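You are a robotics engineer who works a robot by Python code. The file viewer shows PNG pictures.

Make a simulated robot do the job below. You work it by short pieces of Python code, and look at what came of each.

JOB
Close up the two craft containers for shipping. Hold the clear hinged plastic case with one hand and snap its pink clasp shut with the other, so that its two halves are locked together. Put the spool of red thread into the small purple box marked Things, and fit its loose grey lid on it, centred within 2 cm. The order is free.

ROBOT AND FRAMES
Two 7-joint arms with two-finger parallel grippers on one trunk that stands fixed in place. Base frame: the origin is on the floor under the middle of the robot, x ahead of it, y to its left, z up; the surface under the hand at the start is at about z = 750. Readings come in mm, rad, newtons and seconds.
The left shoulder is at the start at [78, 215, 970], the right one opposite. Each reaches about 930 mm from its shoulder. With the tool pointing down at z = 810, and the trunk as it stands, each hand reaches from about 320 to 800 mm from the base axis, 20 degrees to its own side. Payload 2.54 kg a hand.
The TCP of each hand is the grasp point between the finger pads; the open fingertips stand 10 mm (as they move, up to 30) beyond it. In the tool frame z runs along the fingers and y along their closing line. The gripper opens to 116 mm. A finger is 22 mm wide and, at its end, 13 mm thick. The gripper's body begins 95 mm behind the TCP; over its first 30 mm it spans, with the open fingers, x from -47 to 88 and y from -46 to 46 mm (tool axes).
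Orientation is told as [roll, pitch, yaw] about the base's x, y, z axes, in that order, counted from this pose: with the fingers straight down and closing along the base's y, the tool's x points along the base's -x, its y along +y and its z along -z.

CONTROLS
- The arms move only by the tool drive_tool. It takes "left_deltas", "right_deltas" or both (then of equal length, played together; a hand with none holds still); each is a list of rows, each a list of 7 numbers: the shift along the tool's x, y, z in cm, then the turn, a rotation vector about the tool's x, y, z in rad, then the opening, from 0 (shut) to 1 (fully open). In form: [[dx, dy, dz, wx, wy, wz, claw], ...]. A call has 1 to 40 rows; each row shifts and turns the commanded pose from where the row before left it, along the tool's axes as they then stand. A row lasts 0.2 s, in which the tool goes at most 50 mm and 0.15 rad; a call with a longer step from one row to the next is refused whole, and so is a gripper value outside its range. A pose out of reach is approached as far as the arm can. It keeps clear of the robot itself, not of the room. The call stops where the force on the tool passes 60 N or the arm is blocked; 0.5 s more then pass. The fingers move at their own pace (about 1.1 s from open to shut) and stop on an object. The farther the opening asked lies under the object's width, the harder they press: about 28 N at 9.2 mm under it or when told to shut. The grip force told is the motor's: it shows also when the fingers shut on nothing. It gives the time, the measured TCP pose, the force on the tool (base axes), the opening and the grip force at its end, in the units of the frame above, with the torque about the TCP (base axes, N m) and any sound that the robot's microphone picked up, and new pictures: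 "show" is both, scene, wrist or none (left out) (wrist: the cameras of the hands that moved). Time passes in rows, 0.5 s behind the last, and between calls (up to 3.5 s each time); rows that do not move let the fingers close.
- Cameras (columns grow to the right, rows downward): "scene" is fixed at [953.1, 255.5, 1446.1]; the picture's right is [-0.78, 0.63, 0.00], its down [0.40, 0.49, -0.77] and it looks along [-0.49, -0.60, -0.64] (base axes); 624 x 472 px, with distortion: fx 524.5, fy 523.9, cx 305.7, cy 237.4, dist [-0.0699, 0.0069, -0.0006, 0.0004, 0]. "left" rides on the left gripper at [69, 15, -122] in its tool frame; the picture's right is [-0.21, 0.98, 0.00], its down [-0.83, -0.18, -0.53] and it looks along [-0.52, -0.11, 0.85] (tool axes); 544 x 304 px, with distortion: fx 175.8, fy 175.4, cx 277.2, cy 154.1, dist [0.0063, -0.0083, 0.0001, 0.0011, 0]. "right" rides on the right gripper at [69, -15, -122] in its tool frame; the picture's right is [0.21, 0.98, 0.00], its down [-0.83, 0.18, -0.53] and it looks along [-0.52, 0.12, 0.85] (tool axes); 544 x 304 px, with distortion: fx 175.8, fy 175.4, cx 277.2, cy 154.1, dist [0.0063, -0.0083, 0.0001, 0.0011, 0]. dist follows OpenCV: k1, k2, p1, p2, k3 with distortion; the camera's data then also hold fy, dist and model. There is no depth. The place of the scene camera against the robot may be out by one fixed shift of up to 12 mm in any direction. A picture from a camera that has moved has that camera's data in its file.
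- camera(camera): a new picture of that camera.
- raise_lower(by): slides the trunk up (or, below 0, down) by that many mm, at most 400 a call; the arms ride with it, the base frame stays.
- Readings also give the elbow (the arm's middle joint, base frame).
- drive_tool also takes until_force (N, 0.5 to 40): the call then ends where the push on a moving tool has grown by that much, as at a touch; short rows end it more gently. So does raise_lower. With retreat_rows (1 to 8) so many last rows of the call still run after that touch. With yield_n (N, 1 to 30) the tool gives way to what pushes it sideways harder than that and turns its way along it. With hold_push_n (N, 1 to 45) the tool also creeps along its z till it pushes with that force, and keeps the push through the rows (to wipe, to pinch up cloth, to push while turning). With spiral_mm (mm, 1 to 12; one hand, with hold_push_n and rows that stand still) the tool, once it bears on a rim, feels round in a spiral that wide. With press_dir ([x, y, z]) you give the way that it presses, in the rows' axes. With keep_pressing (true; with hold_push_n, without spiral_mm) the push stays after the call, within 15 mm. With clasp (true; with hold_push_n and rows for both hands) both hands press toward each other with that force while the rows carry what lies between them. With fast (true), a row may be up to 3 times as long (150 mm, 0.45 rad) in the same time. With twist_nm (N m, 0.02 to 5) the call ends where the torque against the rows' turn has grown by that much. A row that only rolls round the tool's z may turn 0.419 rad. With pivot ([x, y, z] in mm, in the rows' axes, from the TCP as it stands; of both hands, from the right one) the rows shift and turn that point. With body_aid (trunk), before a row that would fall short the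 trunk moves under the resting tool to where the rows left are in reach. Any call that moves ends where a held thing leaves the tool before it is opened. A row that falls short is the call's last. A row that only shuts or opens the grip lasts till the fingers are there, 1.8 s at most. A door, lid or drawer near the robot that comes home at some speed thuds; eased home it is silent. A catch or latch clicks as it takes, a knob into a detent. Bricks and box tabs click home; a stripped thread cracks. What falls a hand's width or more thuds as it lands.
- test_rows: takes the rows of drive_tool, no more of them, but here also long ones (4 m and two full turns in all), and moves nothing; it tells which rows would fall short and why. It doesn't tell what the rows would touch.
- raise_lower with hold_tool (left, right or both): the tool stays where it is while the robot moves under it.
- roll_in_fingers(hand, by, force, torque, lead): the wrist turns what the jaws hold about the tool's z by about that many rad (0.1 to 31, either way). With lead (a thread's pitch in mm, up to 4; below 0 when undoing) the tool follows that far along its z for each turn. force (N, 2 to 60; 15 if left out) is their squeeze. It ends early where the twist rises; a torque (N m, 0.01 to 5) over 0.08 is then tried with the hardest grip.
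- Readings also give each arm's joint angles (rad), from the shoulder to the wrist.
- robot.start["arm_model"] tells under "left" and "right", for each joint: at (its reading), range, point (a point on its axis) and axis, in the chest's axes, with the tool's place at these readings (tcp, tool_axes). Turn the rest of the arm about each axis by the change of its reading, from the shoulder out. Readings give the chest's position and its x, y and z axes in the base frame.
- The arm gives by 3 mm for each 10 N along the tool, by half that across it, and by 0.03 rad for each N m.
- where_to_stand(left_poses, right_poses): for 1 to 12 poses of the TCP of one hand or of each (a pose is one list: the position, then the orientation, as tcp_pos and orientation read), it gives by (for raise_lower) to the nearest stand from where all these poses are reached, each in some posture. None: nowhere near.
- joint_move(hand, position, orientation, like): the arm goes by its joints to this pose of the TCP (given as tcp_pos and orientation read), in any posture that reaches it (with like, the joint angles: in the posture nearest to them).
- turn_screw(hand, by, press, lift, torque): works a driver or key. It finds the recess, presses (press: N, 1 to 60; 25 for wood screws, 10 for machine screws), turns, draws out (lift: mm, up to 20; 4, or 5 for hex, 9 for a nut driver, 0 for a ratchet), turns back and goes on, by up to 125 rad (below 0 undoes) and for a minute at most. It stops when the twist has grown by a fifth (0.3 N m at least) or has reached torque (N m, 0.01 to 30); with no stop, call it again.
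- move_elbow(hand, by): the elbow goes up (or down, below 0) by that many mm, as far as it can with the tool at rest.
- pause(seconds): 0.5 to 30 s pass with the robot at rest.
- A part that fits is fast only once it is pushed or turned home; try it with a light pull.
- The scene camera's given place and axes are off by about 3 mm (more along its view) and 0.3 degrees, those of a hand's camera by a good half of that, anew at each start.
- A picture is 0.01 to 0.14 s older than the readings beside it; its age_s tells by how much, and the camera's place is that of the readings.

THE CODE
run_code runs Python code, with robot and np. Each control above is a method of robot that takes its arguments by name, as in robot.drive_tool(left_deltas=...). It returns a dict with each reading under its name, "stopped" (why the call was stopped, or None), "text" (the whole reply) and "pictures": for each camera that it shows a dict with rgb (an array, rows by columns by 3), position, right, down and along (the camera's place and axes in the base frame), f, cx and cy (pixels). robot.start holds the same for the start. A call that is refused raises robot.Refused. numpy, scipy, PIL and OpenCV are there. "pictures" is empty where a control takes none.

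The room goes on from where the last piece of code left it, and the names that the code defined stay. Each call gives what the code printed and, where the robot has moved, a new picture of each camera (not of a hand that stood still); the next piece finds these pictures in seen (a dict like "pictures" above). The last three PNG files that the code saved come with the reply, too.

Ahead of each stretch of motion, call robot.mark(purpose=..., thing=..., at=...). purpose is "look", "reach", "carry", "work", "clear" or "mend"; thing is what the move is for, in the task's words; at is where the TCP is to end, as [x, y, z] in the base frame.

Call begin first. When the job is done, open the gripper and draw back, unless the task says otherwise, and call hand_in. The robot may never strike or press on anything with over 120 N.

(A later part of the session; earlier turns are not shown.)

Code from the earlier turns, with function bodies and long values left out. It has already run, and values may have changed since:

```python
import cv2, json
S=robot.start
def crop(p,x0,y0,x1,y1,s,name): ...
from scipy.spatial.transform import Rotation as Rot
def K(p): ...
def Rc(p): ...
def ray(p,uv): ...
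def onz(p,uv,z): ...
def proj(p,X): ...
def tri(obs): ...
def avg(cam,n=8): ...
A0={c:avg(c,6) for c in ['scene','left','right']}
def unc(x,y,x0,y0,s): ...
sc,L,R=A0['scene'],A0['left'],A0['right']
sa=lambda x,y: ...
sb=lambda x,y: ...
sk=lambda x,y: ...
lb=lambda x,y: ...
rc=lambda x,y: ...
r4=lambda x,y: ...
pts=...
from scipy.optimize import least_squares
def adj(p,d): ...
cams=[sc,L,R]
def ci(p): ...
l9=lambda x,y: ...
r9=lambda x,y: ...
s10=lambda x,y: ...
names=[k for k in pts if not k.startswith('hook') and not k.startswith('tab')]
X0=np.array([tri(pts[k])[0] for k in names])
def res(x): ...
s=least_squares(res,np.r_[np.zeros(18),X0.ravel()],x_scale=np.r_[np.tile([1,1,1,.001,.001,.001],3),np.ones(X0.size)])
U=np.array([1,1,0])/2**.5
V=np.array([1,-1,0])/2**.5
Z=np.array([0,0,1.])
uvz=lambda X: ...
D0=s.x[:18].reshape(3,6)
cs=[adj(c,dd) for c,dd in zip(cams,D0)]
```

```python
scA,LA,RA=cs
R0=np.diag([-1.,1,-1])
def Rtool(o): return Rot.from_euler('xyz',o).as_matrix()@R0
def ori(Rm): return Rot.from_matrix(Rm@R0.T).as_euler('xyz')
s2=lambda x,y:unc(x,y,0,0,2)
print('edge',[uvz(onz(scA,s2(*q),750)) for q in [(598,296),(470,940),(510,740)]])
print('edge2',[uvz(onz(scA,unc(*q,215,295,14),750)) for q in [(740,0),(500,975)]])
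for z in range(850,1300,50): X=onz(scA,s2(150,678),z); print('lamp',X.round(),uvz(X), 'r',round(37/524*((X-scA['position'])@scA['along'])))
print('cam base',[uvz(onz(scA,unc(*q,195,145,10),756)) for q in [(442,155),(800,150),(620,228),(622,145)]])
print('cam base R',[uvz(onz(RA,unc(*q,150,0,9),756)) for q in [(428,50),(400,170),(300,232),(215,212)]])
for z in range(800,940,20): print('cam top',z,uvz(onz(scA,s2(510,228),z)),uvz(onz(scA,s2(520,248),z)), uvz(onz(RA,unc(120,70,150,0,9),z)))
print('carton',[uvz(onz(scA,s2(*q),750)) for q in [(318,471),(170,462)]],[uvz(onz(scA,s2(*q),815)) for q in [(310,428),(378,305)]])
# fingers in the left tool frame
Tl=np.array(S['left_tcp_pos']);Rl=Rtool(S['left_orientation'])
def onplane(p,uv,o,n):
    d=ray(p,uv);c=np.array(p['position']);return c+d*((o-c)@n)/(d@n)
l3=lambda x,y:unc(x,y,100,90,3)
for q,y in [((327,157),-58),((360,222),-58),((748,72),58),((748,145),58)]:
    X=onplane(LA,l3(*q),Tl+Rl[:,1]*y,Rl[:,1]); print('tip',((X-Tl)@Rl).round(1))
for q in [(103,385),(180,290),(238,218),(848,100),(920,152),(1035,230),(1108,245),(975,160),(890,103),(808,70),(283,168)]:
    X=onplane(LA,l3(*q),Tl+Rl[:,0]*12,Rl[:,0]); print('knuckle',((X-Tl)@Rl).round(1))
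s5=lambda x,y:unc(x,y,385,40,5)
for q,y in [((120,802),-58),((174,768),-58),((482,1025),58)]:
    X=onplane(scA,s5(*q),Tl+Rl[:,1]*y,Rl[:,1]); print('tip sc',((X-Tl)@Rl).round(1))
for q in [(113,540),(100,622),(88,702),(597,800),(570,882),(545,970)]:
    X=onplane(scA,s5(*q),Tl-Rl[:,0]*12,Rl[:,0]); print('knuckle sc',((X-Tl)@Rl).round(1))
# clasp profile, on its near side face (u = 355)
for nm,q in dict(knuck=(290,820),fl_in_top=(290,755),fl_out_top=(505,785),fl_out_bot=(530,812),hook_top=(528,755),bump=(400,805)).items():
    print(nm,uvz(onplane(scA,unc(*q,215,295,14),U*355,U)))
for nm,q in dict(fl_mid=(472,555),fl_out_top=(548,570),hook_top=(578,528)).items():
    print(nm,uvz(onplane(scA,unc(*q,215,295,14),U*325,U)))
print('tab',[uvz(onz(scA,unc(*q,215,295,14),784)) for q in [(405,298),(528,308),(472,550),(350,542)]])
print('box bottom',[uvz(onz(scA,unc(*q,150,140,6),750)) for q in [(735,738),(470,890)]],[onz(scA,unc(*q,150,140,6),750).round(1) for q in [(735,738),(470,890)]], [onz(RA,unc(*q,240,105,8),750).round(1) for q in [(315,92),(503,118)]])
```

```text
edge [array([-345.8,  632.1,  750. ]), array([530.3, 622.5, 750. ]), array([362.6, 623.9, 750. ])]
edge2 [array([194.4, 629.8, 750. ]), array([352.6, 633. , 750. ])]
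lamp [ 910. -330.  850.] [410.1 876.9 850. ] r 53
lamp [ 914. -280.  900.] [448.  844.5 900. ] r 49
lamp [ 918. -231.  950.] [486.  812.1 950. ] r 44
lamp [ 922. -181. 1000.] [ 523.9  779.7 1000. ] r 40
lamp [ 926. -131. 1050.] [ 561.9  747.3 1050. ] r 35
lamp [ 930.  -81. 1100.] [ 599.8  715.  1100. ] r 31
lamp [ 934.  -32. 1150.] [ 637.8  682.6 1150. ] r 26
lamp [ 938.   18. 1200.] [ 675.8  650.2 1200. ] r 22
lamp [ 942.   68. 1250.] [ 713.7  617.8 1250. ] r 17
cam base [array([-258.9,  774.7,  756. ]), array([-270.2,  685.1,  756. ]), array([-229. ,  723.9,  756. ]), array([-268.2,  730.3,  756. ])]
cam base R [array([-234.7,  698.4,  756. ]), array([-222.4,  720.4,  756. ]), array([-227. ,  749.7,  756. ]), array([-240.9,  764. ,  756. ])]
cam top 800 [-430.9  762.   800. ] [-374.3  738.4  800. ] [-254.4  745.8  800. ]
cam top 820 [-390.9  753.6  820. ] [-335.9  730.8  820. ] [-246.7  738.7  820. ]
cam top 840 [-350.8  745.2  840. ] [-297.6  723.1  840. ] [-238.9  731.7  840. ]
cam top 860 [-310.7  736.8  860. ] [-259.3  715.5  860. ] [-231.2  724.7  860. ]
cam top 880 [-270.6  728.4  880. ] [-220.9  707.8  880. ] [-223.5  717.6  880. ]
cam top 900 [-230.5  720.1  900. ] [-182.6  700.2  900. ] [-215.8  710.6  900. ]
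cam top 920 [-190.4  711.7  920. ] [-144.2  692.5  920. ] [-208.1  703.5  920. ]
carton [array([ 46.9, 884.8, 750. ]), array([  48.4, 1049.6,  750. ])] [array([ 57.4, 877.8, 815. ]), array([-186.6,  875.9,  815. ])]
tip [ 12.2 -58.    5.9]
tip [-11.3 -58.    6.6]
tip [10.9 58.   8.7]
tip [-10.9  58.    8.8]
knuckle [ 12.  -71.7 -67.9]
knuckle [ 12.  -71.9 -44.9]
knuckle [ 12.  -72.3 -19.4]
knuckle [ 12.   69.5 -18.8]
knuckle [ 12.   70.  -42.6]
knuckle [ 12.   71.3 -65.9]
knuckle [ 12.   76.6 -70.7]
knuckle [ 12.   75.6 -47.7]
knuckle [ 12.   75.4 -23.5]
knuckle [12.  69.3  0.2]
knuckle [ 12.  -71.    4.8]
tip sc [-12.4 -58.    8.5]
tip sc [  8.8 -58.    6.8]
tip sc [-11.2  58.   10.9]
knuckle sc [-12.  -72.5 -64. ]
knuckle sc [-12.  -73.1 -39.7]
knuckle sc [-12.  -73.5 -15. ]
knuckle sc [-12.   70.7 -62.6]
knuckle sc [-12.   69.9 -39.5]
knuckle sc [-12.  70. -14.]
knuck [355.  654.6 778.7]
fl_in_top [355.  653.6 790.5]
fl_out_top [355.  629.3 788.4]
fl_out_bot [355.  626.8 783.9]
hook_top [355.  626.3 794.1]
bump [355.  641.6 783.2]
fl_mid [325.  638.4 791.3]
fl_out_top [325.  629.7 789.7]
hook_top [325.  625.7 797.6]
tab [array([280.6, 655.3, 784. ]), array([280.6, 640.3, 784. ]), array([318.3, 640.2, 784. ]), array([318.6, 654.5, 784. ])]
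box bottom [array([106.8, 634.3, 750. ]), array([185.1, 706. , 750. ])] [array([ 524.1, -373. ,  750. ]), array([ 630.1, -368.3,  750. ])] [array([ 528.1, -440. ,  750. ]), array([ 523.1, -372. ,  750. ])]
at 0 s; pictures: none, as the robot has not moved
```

```python
from scipy.interpolate import PchipInterpolator
ST={'r':S}
def pose(h):
    r=ST['r']; return np.array(r[h+'_tcp_pos'],float),Rtool(r[h+'_orientation'])
CL={'left':1.0,'right':1.0}
def samples(p0,Rm0,c0,wps,step=35,astep=0.12,n=None,ease=True):
    P=[p0]+[np.array(w[0],float) for w in wps]; Rs=[Rm0]+[w[1] for w in wps]; C=[c0]+[w[2] for w in wps]
    d=[max(np.linalg.norm(P[i+1]-P[i])/step,Rot.from_matrix(Rs[i].T@Rs[i+1]).magnitude()/astep,1e-3) for i in range(len(wps))]
    t=np.r_[0,np.cumsum(d)]
    rv=[Rot.from_matrix(Rm0.T@r).as_rotvec() for r in Rs]
    f=PchipInterpolator(t,np.c_[np.array(P),np.array(rv),C])
    if n is None: n=int(np.ceil(t[-1]))+(2 if ease else 0)
    w=np.ones(n)
    if ease and n>=4: w[0]=w[-1]=.35; w[1]=w[-2]=.75
    ts=np.cumsum(w)/w.sum()*t[-1]
    return [(q[:3],Rm0@Rot.from_rotvec(q[3:6]).as_matrix(),float(np.clip(q[6],0,1))) for q in f(ts)]
def torows(p0,Rm0,ss):
    rows=[]
    for p,Rm,c in ss:
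        rows.append([float(a) for a in list(Rm0.T@(p-p0)/10)+list(Rot.from_matrix(Rm0.T@Rm).as_rotvec())+[c]]); p0,Rm0=p,Rm
    return rows
def plan(h,wps,**k):
    p0,Rm0=pose(h); return torows(p0,Rm0,samples(p0,Rm0,CL[h],wps,**k))
def rep(r,hs=('left','right')):
    print('t',r['time'],'stopped',r['stopped'])
    for h in hs: print(h,r[h+'_tcp_pos'],uvz(np.array(r[h+'_tcp_pos'])),r[h+'_orientation'],'F',r[h+'_wrist_force'],'M',r[h+'_moment'],'w',r[h+'_grip_width'],r[h+'_grasp_force'],'q',r[h+'_joint angles'],'elb',r[h+'_elbow'])
    for k in r:
        if k not in S: print(k,r[k])
def drive(left=None,right=None,**k):
    a={}
    if left is not None: a['left_deltas']=left
    if right is not None: a['right_deltas']=right
    r=robot.drive_tool(**a,**k); ST['r']=r
    if left is not None: CL['left']=left[-1][6]
    if right is not None: CL['right']=right[-1][6]
    rep(r,[h for h,x in (('left',left),('right',right)) if x is not None]); return r
Rsp=Rtool([0,0,0.0])
rows=plan('right',[((640,-472,960),Rsp,0.45),((672.5,-472,880),Rsp,0.40)])
t=robot.test_rows(right_deltas=rows+[[0,0,7,0,0,0,.4]]); print(t['text'])
print(np.round(rows,2))
```

```text
every row is in reach
[[-1.36 -0.02  0.38  0.    0.    0.    0.96]
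 [-2.8  -0.04  0.94  0.    0.    0.    0.88]
 [-3.47 -0.05  1.5   0.    0.    0.    0.79]
 [-3.17 -0.05  1.76  0.    0.    0.    0.7 ]
 [-2.87 -0.04  1.98  0.    0.    0.    0.63]
 [-2.57 -0.03  2.16  0.    0.    0.    0.56]
 [-2.28 -0.02  2.31  0.    0.    0.    0.51]
 [-1.98 -0.01  2.42  0.    0.    0.    0.47]
 [-1.68 -0.    2.56  0.    0.    0.    0.44]
 [-1.38 -0.    3.09  0.    0.    0.    0.41]
 [-0.84 -0.    2.55  0.    0.    0.    0.4 ]
 [-0.33 -0.    1.21  0.    0.    0.    0.4 ]]
at 0 s; pictures: scene
```

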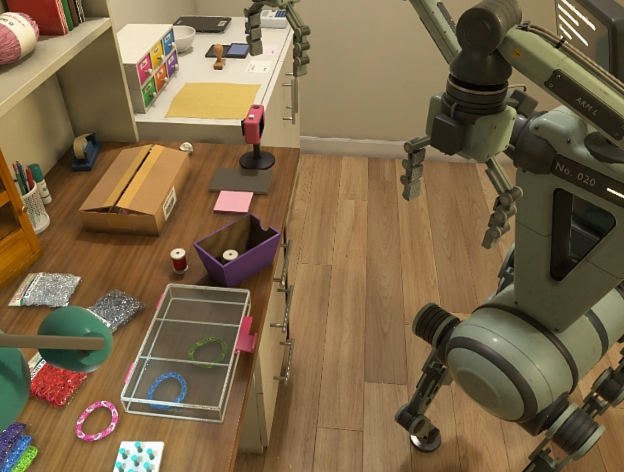

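```python
robot.mark(purpose='reach',thing='spool of red thread',at=[672.5,-472,808])
r=drive(right=rows); print(r['chest position'])
A1={c:avg(c,5) for c in ['scene','right']}; r1=r
crop(A1['right'],160,40,460,260,4,'a.png')
crop(A1['scene'],120,130,300,310,6,'b.png')
```

```text
t 3.0 stopped None
right [671.2, -472.2, 880.5] [140.7 808.5 880.5] [0.0, -0.003, 0.001] F [0.1, 0.8, 0.2] M [-0.01, 0.04, 0.02] w 46.4 0.0 q [-1.038, 2.519, 0.651, 0.686, 2.281, -1.567, -0.141] elb [337.0, -411.0, 1102.3]
right joints allow a turn about the tool's z of [3.142, -2.793]
[47.1, 0.1, 970.2]
at 3 s; pictures: scene, right, a.png, b.png
```

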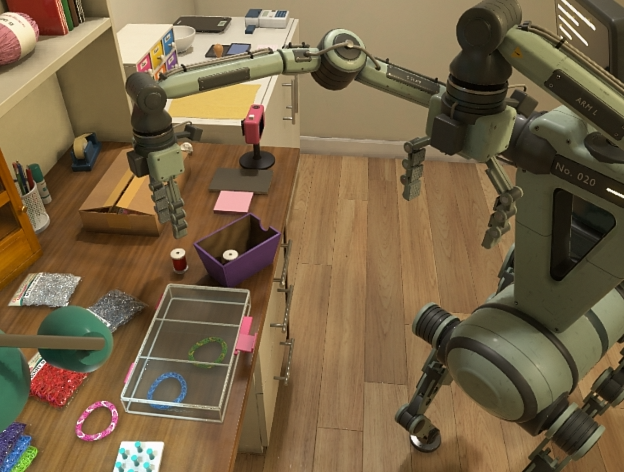

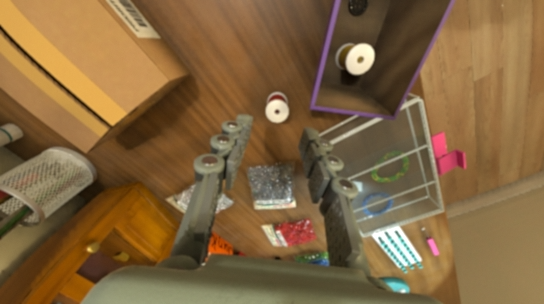

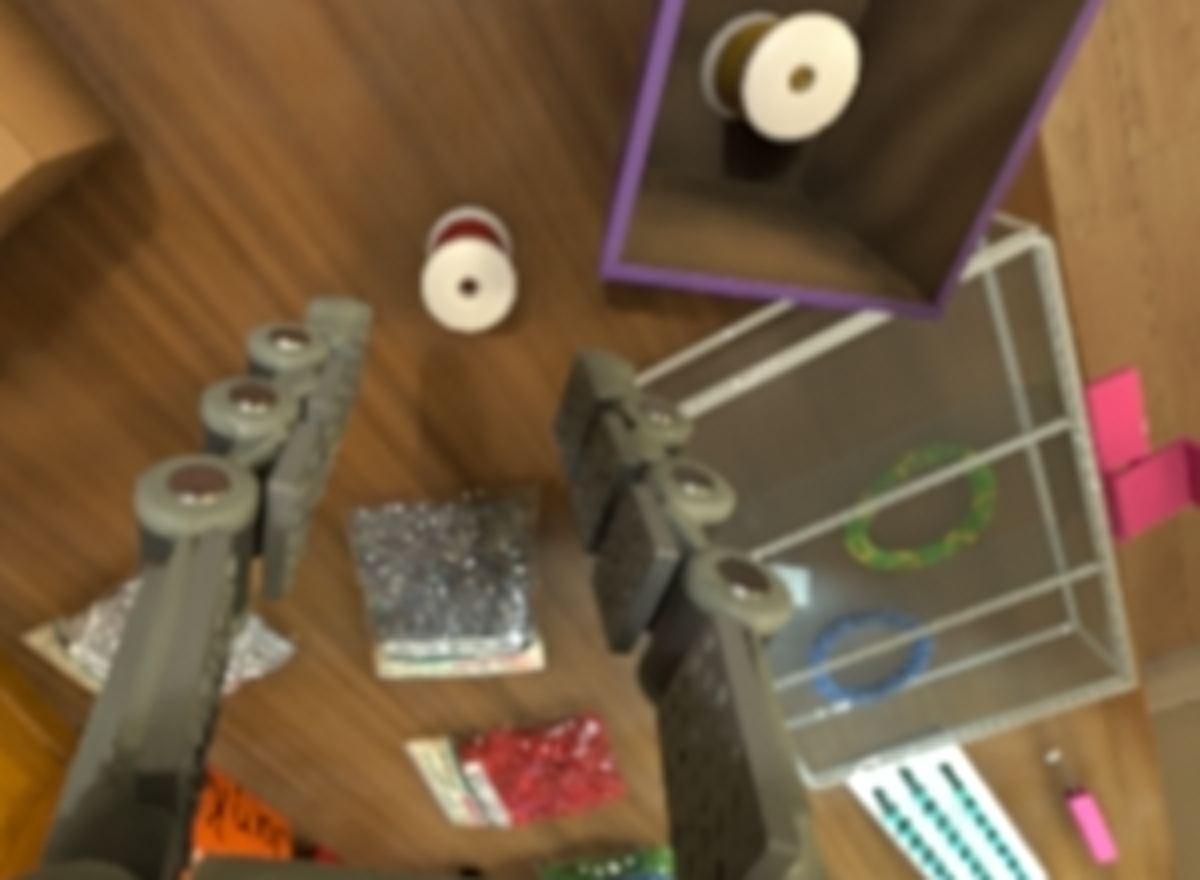

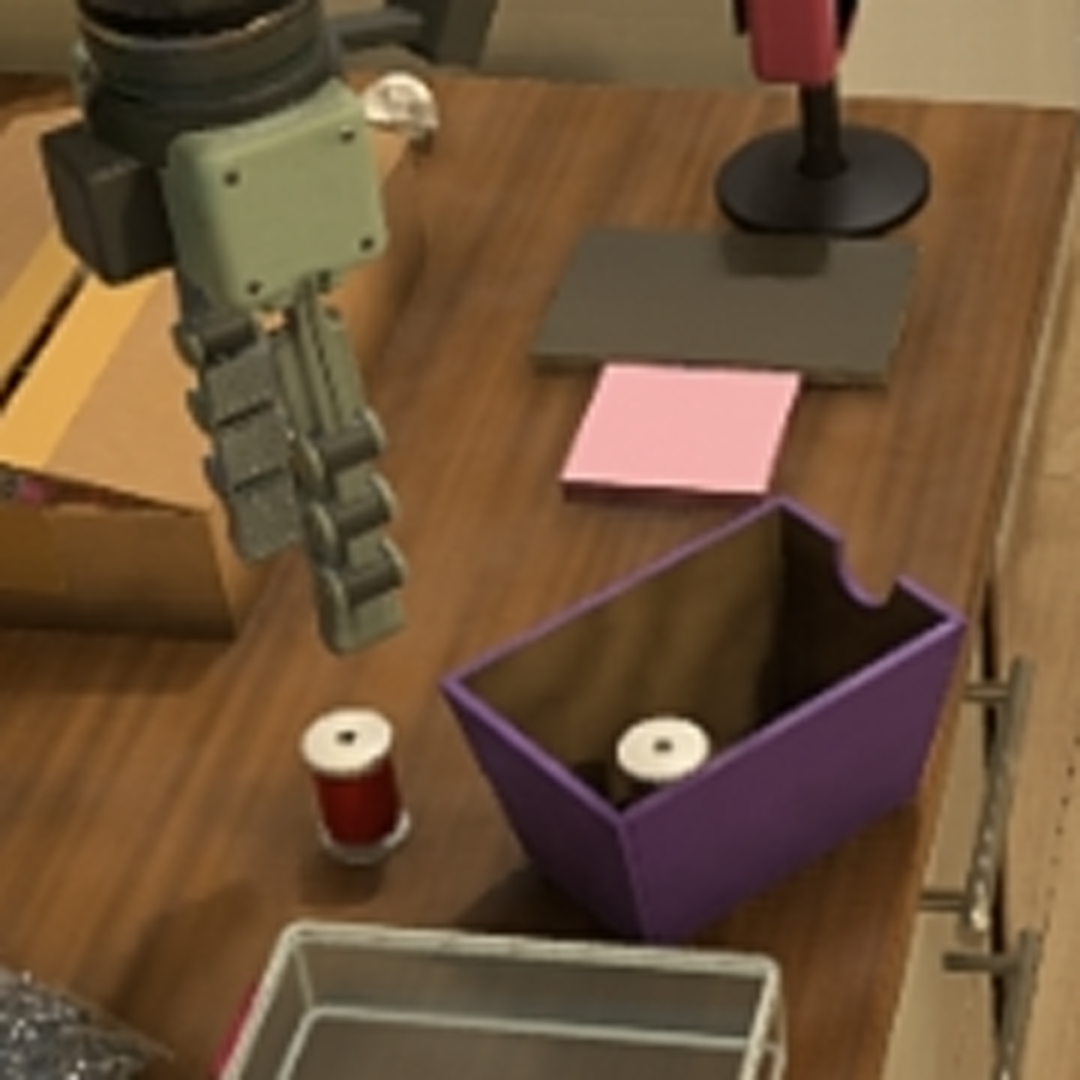

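```python
R1=adj(A1['right'],D0[2])
a4=lambda x,y:unc(x,y,160,40,4); b6=lambda x,y:unc(x,y,120,130,6)
def t3(name,extra):
    X,e=tri([(cs[ci(p)],uv) for p,uv in pts[name]]+extra); print(name,X,e)
t3('spool_red',[(R1,a4(468,286))]); t3('spool_in',[(R1,a4(802,77))]); t3('boxD',[(R1,a4(600,279))]); t3('boxC',[(R1,a4(941,319))])
print('spool top',onz(R1,a4(468,286),791),'dia',np.linalg.norm(onz(R1,a4(421,286),791)-onz(R1,a4(517,286),791)))
print('wall',onz(R1,a4(600,279),823),onz(R1,a4(620,262),823))
T,Rm=pose('right')
for q,y in [((372,306),-23.2),((578,351),23.2),((555,420),23.2)]:
    X=onplane(R1,a4(*q),T+Rm[:,0]*(11 if q[1]<400 else -11),Rm[:,0]); print('tip',((X-T)@Rm).round(1))
for q in [(287,338),(250,398),(197,482),(655,412),(692,482),(745,575)]:
    X=onplane(R1,a4(*q),T+Rm[:,0]*12,Rm[:,0]); print('kn',((X-T)@Rm).round(1))
for q,y in [((250,562),-23.2),((338,655),35),((402,625),35)]:
    X=onplane(scA,b6(*q),T+Rm[:,1]*y,Rm[:,1]); print('tip sc',((X-T)@Rm).round(1))
print('thimble',tri([(R1,(358,5)),(RA,unc(380,172,240,105,8))]),onz(R1,(357,7),760),onz(RA,unc(380,172,240,105,8),760))
im=A1['right']['rgb'].astype(float); im=(255*(im/255)**.55).astype(np.uint8)
crop(im,300,0,460,125,7,'a.png')
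crop(A1['right'],410,110,490,190,12,'b.png')
im=A0['right']['rgb'].astype(float); im=(255*(im/255)**.55).astype(np.uint8)
crop(im,262,110,322,175,14,'c.png')
```

```text
spool_red [ 672.3 -472.   790.7] [array([ 0.2, -0. ]), array([-0. , -0.1]), array([-0.1,  0.5])]
spool_in [ 598.4 -400.7  795.8] [array([ 0.4, -0.3]), array([0.1, 0.1]), array([ 0. , -0.1]), array([-0.7,  0.8])]
boxD [ 652.3 -441.   823. ] [array([-0.6, -0.3]), array([ 0.3, -0.4]), array([0.1, 0.4])]
boxC [ 642.5 -350.5  823.2] [array([ 0.2, -0.1]), array([0.1, 0.2]), array([-0.7, -0.2])]
spool top [ 671.52234752 -471.95977918  791.        ] dia 29.423093493678326
wall [ 651.87780045 -441.23815286  823.        ] [ 646.55640725 -437.65279657  823.        ]
tip [ 11.  -23.6  27.7]
tip [11.  23.5 26.4]
tip [-11.   25.2  33.7]
kn [ 12.  -36.2   0.3]
kn [ 12.  -36.6 -24. ]
kn [ 12.  -37.  -47.4]
kn [12.  35.4  0.3]
kn [ 12.   36.2 -24. ]
kn [ 12.   37.6 -46.7]
tip sc [-11.7 -23.2  27.9]
tip sc [-12.5  35.   27.3]
tip sc [ 9.1 35.  26.9]
thimble (array([ 549.9, -410.6,  757.6]), [array([-0.4, -0.3]), array([0.2, 0.1])]) [ 552.26322068 -411.10115347  760.        ] [ 548.71202601 -411.46436905  760.        ]
at 3 s; pictures: a.png, b.png, c.png
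```

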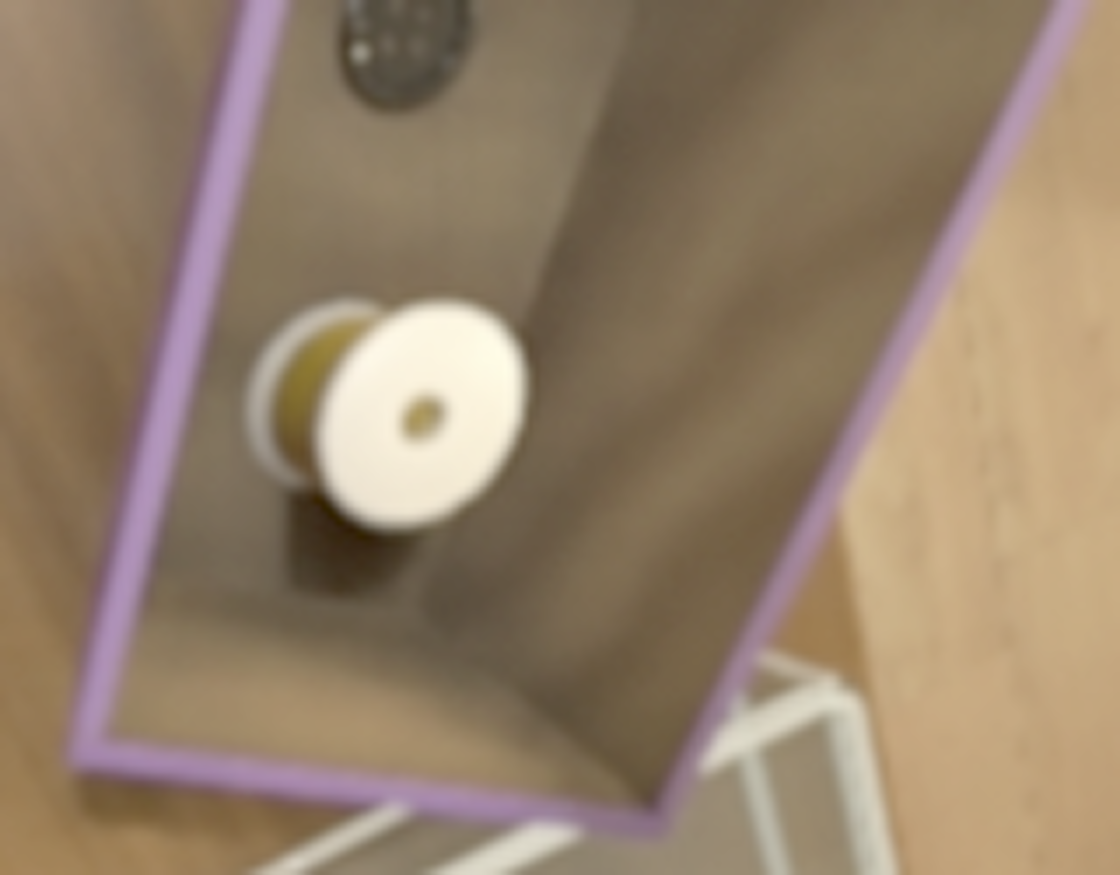

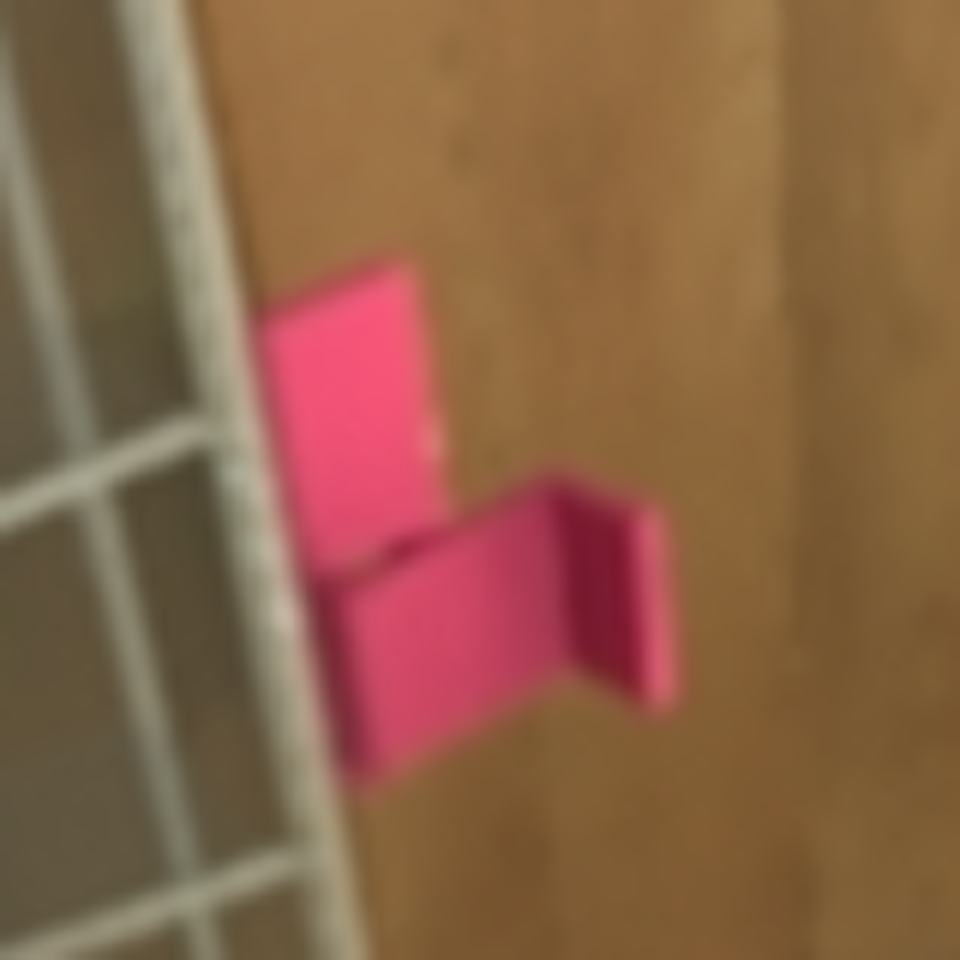

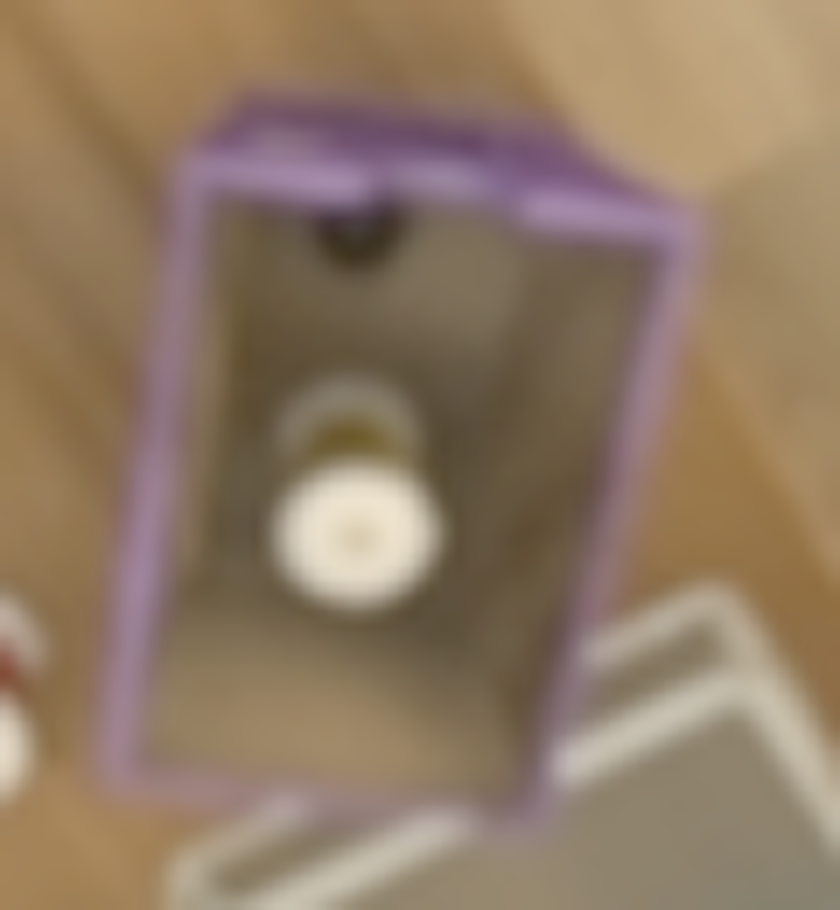

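```python
BC=np.array([579.75,-401.9,0]); by=np.radians(5.5); Aa=np.array([np.cos(by),np.sin(by),0]); Bb=np.array([-np.sin(by),np.cos(by),0])
ab=lambda X:np.array([(X-BC)@Aa,(X-BC)@Bb,X[2]]).round(1)
g7=lambda x,y:unc(x,y,300,0,7)
def circ(P):
    P=np.array(P)[:,:2];A=np.c_[2*P,np.ones(len(P))];s=np.linalg.lstsq(A,(P**2).sum(1),rcond=None)[0];return s[:2].round(1),round(np.sqrt(s[2]+s[0]**2+s[1]**2),1)
print('button',circ([ab(onz(R1,g7(*q),757)) for q in [(345,5),(338,50),(352,92),(390,111),(435,97),(465,55),(472,10)]]))
print('gold top',circ([ab(onz(R1,g7(*q),795.5)) for q in [(445,299),(505,322),(528,385),(505,460),(455,510),(395,529),(335,500),(316,440),(335,370),(385,318)]]))
print('gold bot',circ([ab(onz(R1,g7(*q),756)) for q in [(350,299),(290,322),(255,370),(246,415),(260,462),(295,485)]]))
print('floor edge',[ab(onz(R1,g7(*q),754.5)) for q in [(635,5),(585,155),(530,305)]])
print('inner top',[ab(onz(R1,g7(*q),823)) for q in [(1060,5),(860,400),(655,808),(110,738),(200,370),(290,5)]])
print('outer top',[ab(onz(R1,g7(*q),823)) for q in [(1090,5),(888,400),(667,835),(66,770),(152,370),(243,5)]])
def clear(a,b,th,dx,depth,gold=(18.2,-0.5),but=(-30.5,-5.8),rb=10,rs=14.7,half=16.5,zb=754.5):
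    c=np.array([a,b]);y=np.array([np.cos(th),np.sin(th)]);t=np.array([-y[1],y[0]])
    wall=lambda z:30.7+(z-754.5)*(41.5-30.7)/(823-754.5)
    zt=zb+41-depth
    g=np.array(gold)-c; gr,gt=g@y,g@t-dx
    dg=np.hypot(max(rs-gr,gr-half-13,0),max(abs(gt)-11,0))-rs
    return dict(sg=np.linalg.norm(g)-2*rs,sb=np.linalg.norm(c-but)-rs-rb,sw=30.7-b-rs,fg=dg,fw=wall(zt)-(b+(half+13)*y[1]+(11+dx)*t[1]),kw=wall(zt+27)-(b+(half+19.5)*y[1]+(12+dx)*t[1]))
best=[]
for a in np.arange(-18,-6,.5):
  for b in np.arange(4,16,.5):
    for th in np.radians(np.arange(0,91,3)):
      for dx in (-4,-2,0,2,4):
        c=clear(a,b,th,dx,8); best.append((min(c.values()),a,b,np.degrees(th),dx))
best.sort(reverse=True); print(np.round(best[:6],1))
```

```text
button (array([-31.4,  -6. ]), np.float64(10.1))
gold top (array([18.3, -0.4]), np.float64(15.0))
gold bot (array([17.7, -0.8]), np.float64(14.4))
floor edge [array([-39.3,  28.7, 754.5]), array([-20.4,  29.1, 754.5]), array([4.000e-01, 2.880e+01, 7.545e+02])]
inner top [array([-31. ,  44.1, 823. ]), array([  8.9,  42.8, 823. ]), array([ 63.3,  42.1, 823. ]), array([ 62.9, -41.4, 823. ]), array([ 16. , -41.2, 823. ]), array([-19.4, -41. , 823. ])]
outer top [array([-31.6,  47.5, 823. ]), array([  8.4,  46.3, 823. ]), array([ 67.1,  45.9, 823. ]), array([ 68.3, -46.7, 823. ]), array([ 16.8, -47.2, 823. ]), array([-18.8, -46.1, 823. ])]
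[[  0.5 -17.   15.5  27.   -4. ]
 [  0.4 -17.   15.5  18.    0. ]
 [  0.4 -15.5  14.5  21.    0. ]
 [  0.4 -16.5  15.   24.   -2. ]
 [  0.4 -16.   15.   24.   -2. ]
 [  0.4 -14.5  13.5  24.    0. ]]
at 3 s; pictures: none, as the robot has not moved
```

```python
robot.mark(purpose='reach',thing='spool of red thread',at=[671.8,-472,812.5])
rows=plan('right',[((671.8,-472,812.5),Rsp,0.36)],step=20)
rows+=[[0,0,0,0,0,0,0.19]]
r=drive(right=rows)
A2={c:avg(c,4) for c in ['scene','right']}; r2=r
crop(A2['right'],220,70,340,190,8,'a.png')
crop(A2['scene'],150,215,220,290,12,'b.png')
```

```text
t 5.3 stopped None
right [673.6, -473.0, 811.0] [141.8 810.8 811. ] [0.0, -0.001, 0.001] F [0.5, -0.1, 0.0] M [-0.01, 0.01, 0.0] w 27.6 14.3 q [-1.105, 2.473, 0.651, 0.791, 2.26, -1.431, -0.101] elb [336.4, -421.6, 1082.5]
right joints allow a turn about the tool's z of [3.142, -2.793]
at 5 s; pictures: scene, right, a.png, b.png
```

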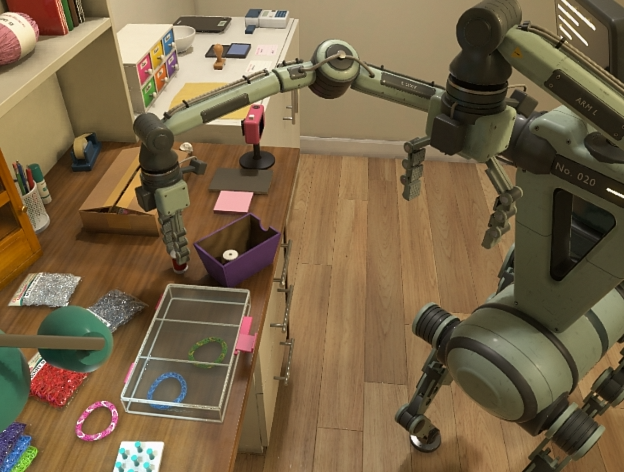

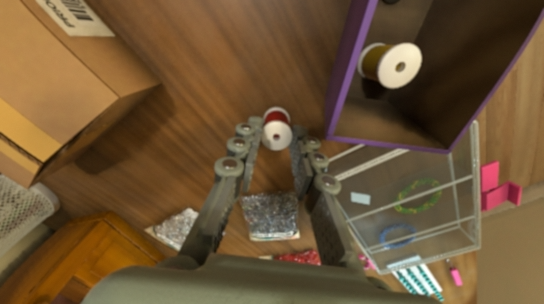

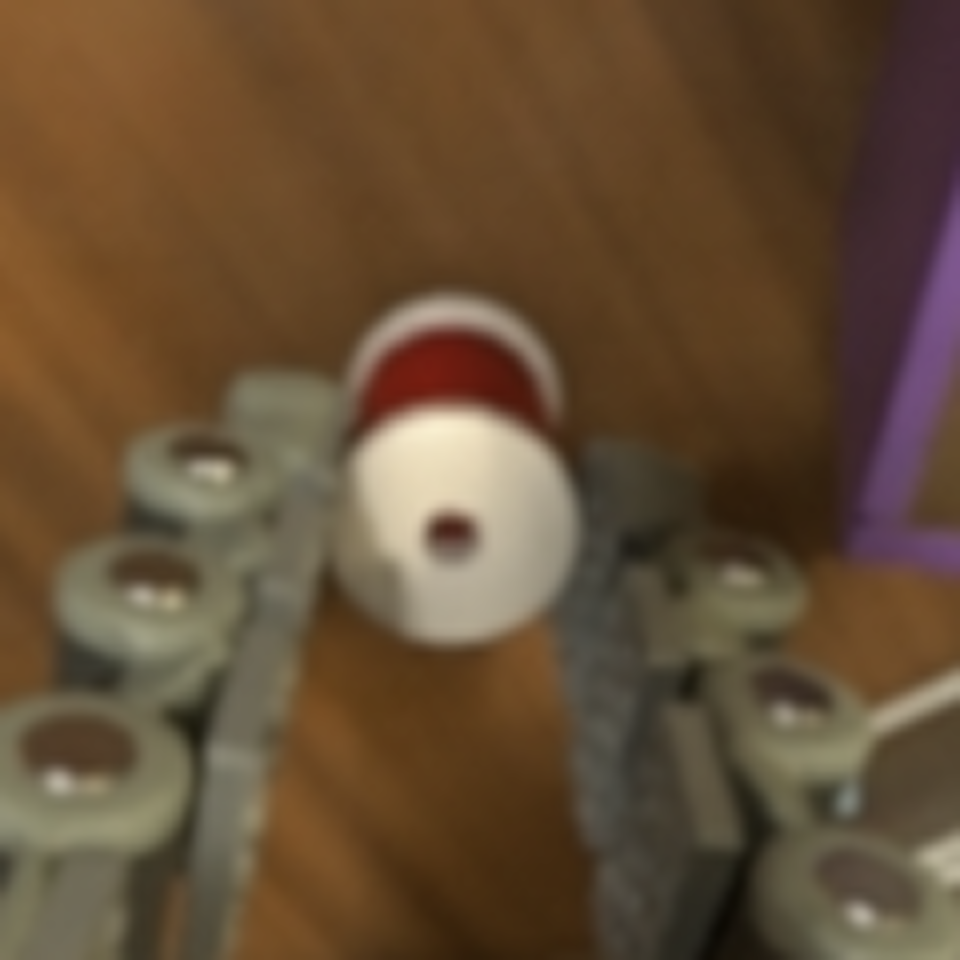

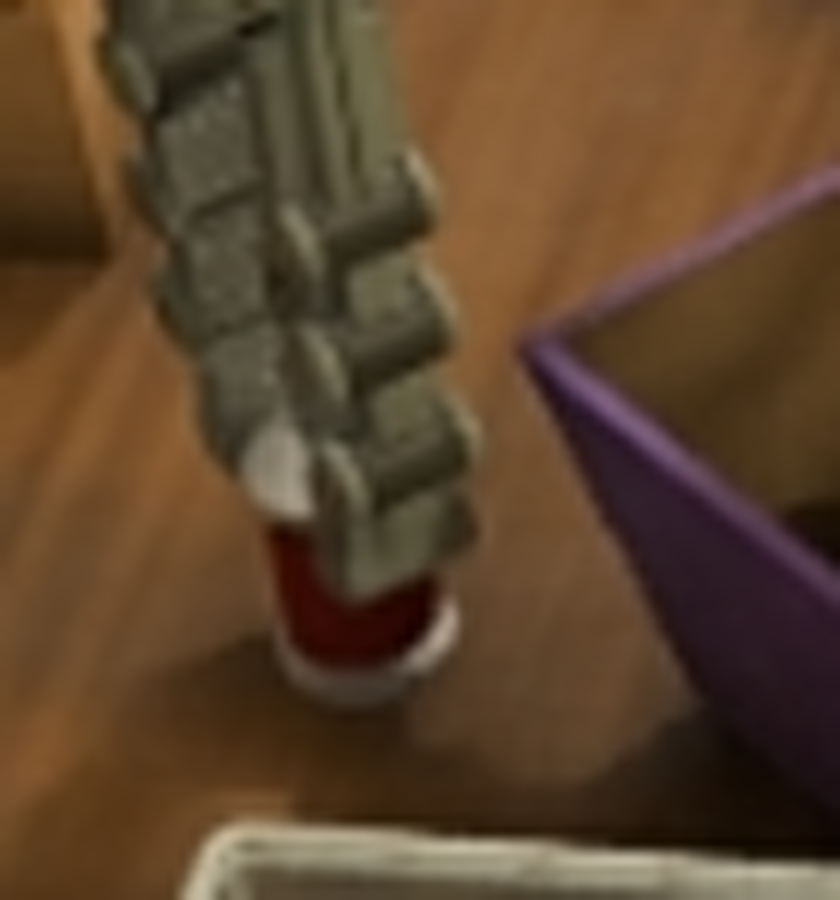

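```python
R2=adj(A2['right'],D0[2]); T,Rm=pose('right')
Xs=onz(R2,unc(452,533,220,70,8),791); print('spool',Xs,(Xs-T)@Rm, 'boxD',onz(R2,unc(842,560,220,70,8),823))
AB=lambda a,b,z:BC+Aa*a+Bb*b+Z*z
Rb=Rtool([0,0,by])
tgt=AB(-28.5,-2.3,818.5); print(tgt)
robot.mark(purpose='carry',thing='spool of red thread',at=[float(x) for x in tgt])
rows=plan('right',[((671,-472,868),Rsp,0.19),((645,-456,903),Rtool([0,0,.03]),0.19),(AB(-12,-12,906),Rb,0.19),(AB(-28.5,-2.3,878),Rb,0.19)],step=24)
r=drive(right=rows)
A3={c:avg(c,4) for c in ['scene','right']}; r3=r
im=A3['right']['rgb'].astype(float); im=(255*(im/255)**.65).astype(np.uint8)
crop(im,190,50,370,250,5,'a.png')
crop(A3['scene'],185,160,305,300,7,'b.png')
```

```text
spool [ 671.18195915 -472.18615468  791.        ] [ 2.43722458  0.81626295 19.99757277] boxD [ 650.86576895 -441.34982536  823.        ]
[ 551.60165358 -406.9210152   818.5       ]
t 8.1 stopped None
right [550.0, -406.9, 880.4] [101.2 676.6 880.4] [0.004, 0.005, 0.096] F [0.2, -0.1, -0.1] M [-0.04, -0.02, 0.02] w 27.6 14.0 q [-0.6, 2.25, 0.531, 1.503, 2.136, -1.449, 0.173] elb [222.2, -480.0, 1147.0]
right joints allow a turn about the tool's z of [2.967, -3.142]
at 8 s; pictures: scene, right, a.png, b.png
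```

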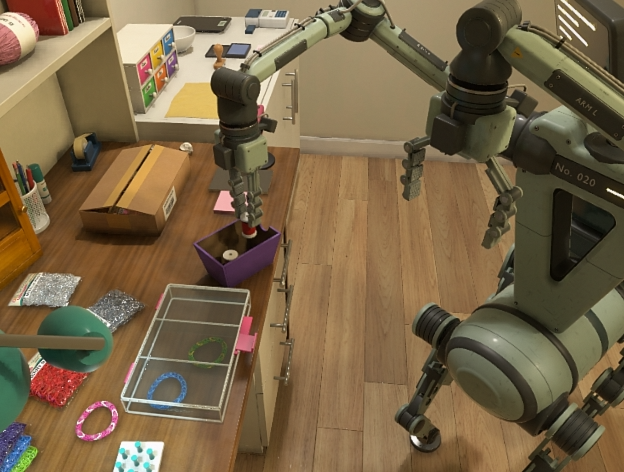

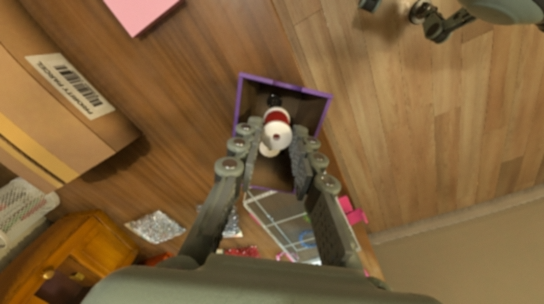

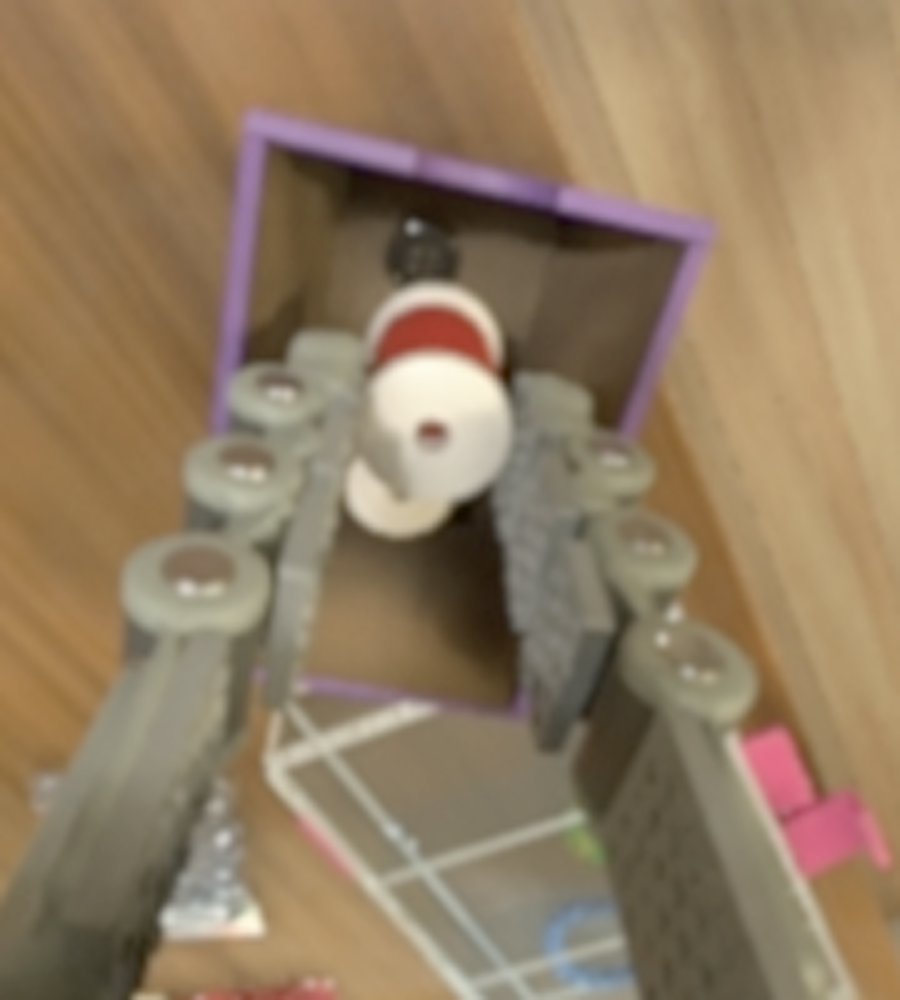

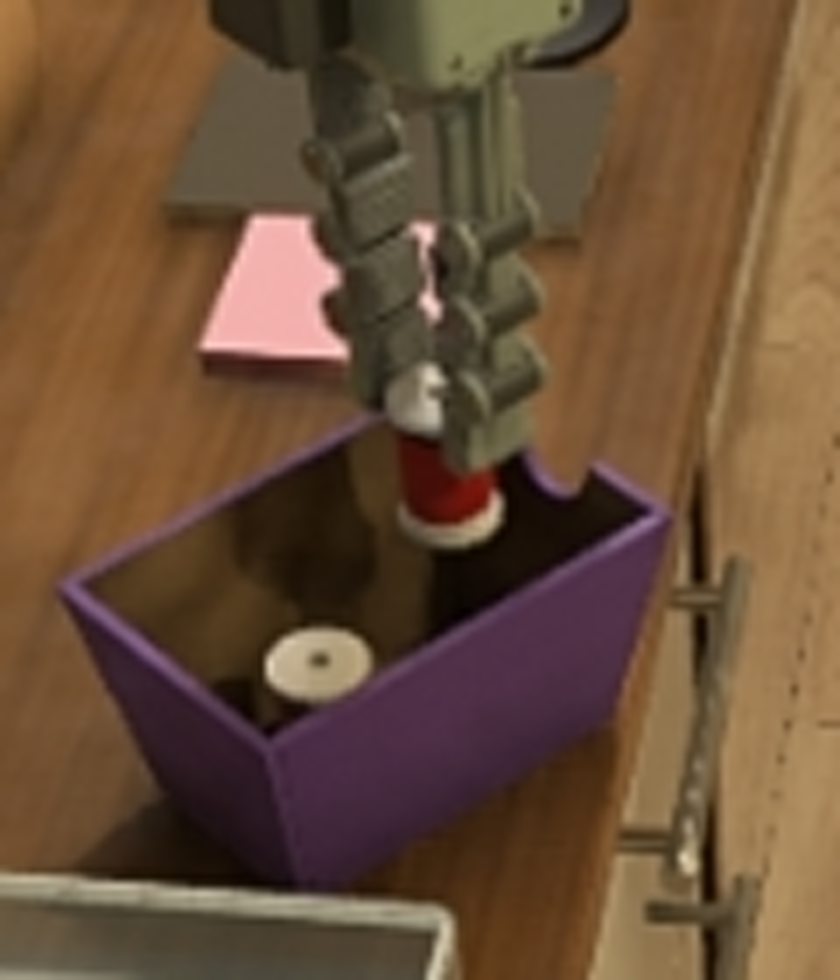

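```python
R3=adj(A3['right'],D0[2]); T,Rm=pose('right'); c5=lambda x,y:unc(x,y,190,50,5)
print('tcp',ab(T),'spool',ab(T+Rm@np.array([2.4,.8,20])),ab(T+Rm@np.array([2.4,.8,61])))
print('corners',[ab(onz(R3,c5(*q),823)) for q in [(247,108),(717,228),(268,138),(690,241)]])
print('button',circ([ab(onz(R3,c5(*q),757.5)) for q in [(387,250),(400,223),(425,218),(450,232),(459,258),(392,270)]]))
print('floor',[ab(onz(R3,c5(*q),754.5)) for q in [(345,205),(325,290),(550,265),(530,340)]])
print(tri([(R3,c5(423,252)),(R1,proj(R1,AB(-31.4,-6,757))[0])]))
t3('boxA(notch,far)',[(R3,c5(247,108))]);t3('boxB(notch,edge)',[(R3,c5(717,228))])
```

```text
tcp [-30.1  -2.1 880.4] spool [-32.6  -1.2 860.4] [-32.8  -1.1 819.4]
corners [array([-69.6, -46.9, 823. ]), array([-67.9,  46.2, 823. ]), array([-65.3, -42.5, 823. ]), array([-64.3,  41.9, 823. ])]
button (array([-33.2,  -6.7]), np.float64(9.8))
floor [array([-40.7, -29.7, 754.5]), array([-16.5, -31.4, 754.5]), array([-37. ,  29. , 754.5]), array([-14.6,  29.5, 754.5])]
(array([ 548.1, -410.7,  754.1]), [array([0.4, 0.4]), array([-0.5, -0.6])])
boxA(notch,far) [ 516.1 -454.6  822. ] [array([-0.1,  0.1]), array([-0.5, -0.2]), array([-0.1, -0.2]), array([0.7, 1.4])]
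boxB(notch,edge) [ 507.6 -362.4  823.4] [array([0.1, 0. ]), array([-0.1, -0.2]), array([-0.2,  0.2]), array([ 0.2, -0. ])]
at 8 s; pictures: none, as the robot has not moved
```

```python
p=T+Aa*1.5-Bb*0.8
r=drive(right=plan('right',[((p[0],p[1],827),Rb,0.19)],n=4))
r=drive(right=[[0,0,.3,0,0,0,.19]]+[[0,0,.15,0,0,0,.19]]*8,until_force=2.5)
print(r['text'][:400])
A4={c:avg(c,3) for c in ['scene','right']}; r4_=r
im=A4['right']['rgb'].astype(float); im=(255*(im/255)**.65).astype(np.uint8)
crop(im,190,50,370,250,5,'a.png')
crop(A4['scene'],185,180,305,300,7,'b.png')
```

```text
t 9.3 stopped None
right [552.3, -406.6, 825.3] [103.  678.  825.3] [-0.003, 0.0, 0.097] F [-0.9, 0.4, -0.3] M [0.0, 0.0, -0.04] w 27.6 13.6 q [-0.668, 2.225, 0.504, 1.557, 2.087, -1.333, 0.201] elb [228.0, -485.4, 1130.8]
right joints allow a turn about the tool's z of [2.967, -3.316]
t 11.0 stopped stopped in row 6 (right hand): the force on the tool changed by as much as was asked; the commanded pose now lies on the row's line, as far along as the tool got
right [552.4, -407.5, 819.4] [102.5 678.8 819.4] [-0.003, 0.0, 0.097] F [0.3, 0.3, 0.0] M [0.0, -0.03, 0.02] w 27.6 12.7 q [-0.679, 2.224, 0.503, 1.559, 2.082, -1.319, 0.201] elb [232.7, -490.5, 1129.0]
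right joints allow a turn about the tool's z of [2.967, -3.316]
stopped in row 6 (right hand) the force on the tool changed by as much as was asked; the commanded pose now lies on the row's line, as far along as the tool got
time: 11.0
left_tcp_pos: [480.4, -33.2, 1051.0]
left_orientation: [0.002, 0.0, 0.001]
left_wrist_force: [0.3, 0.1, -0.5]
left_moment: [-0.01, -0.04, -0.01]
left_grip_width: 116.3
left_grasp_force: 0.0
left_joint angles: [2.082, 0.178, -1.335, 1.319, 2.016, -1.981, 1.297]
left_elbow: [379.0, 255.2, 1140.9]
right_tcp_pos: [552.4, -407.5, 819.4]
right_orientation: [-0.003, 0.0, 0.097]
right_wrist_for
at 11 s; pictures: scene, right, a.png, b.png
```

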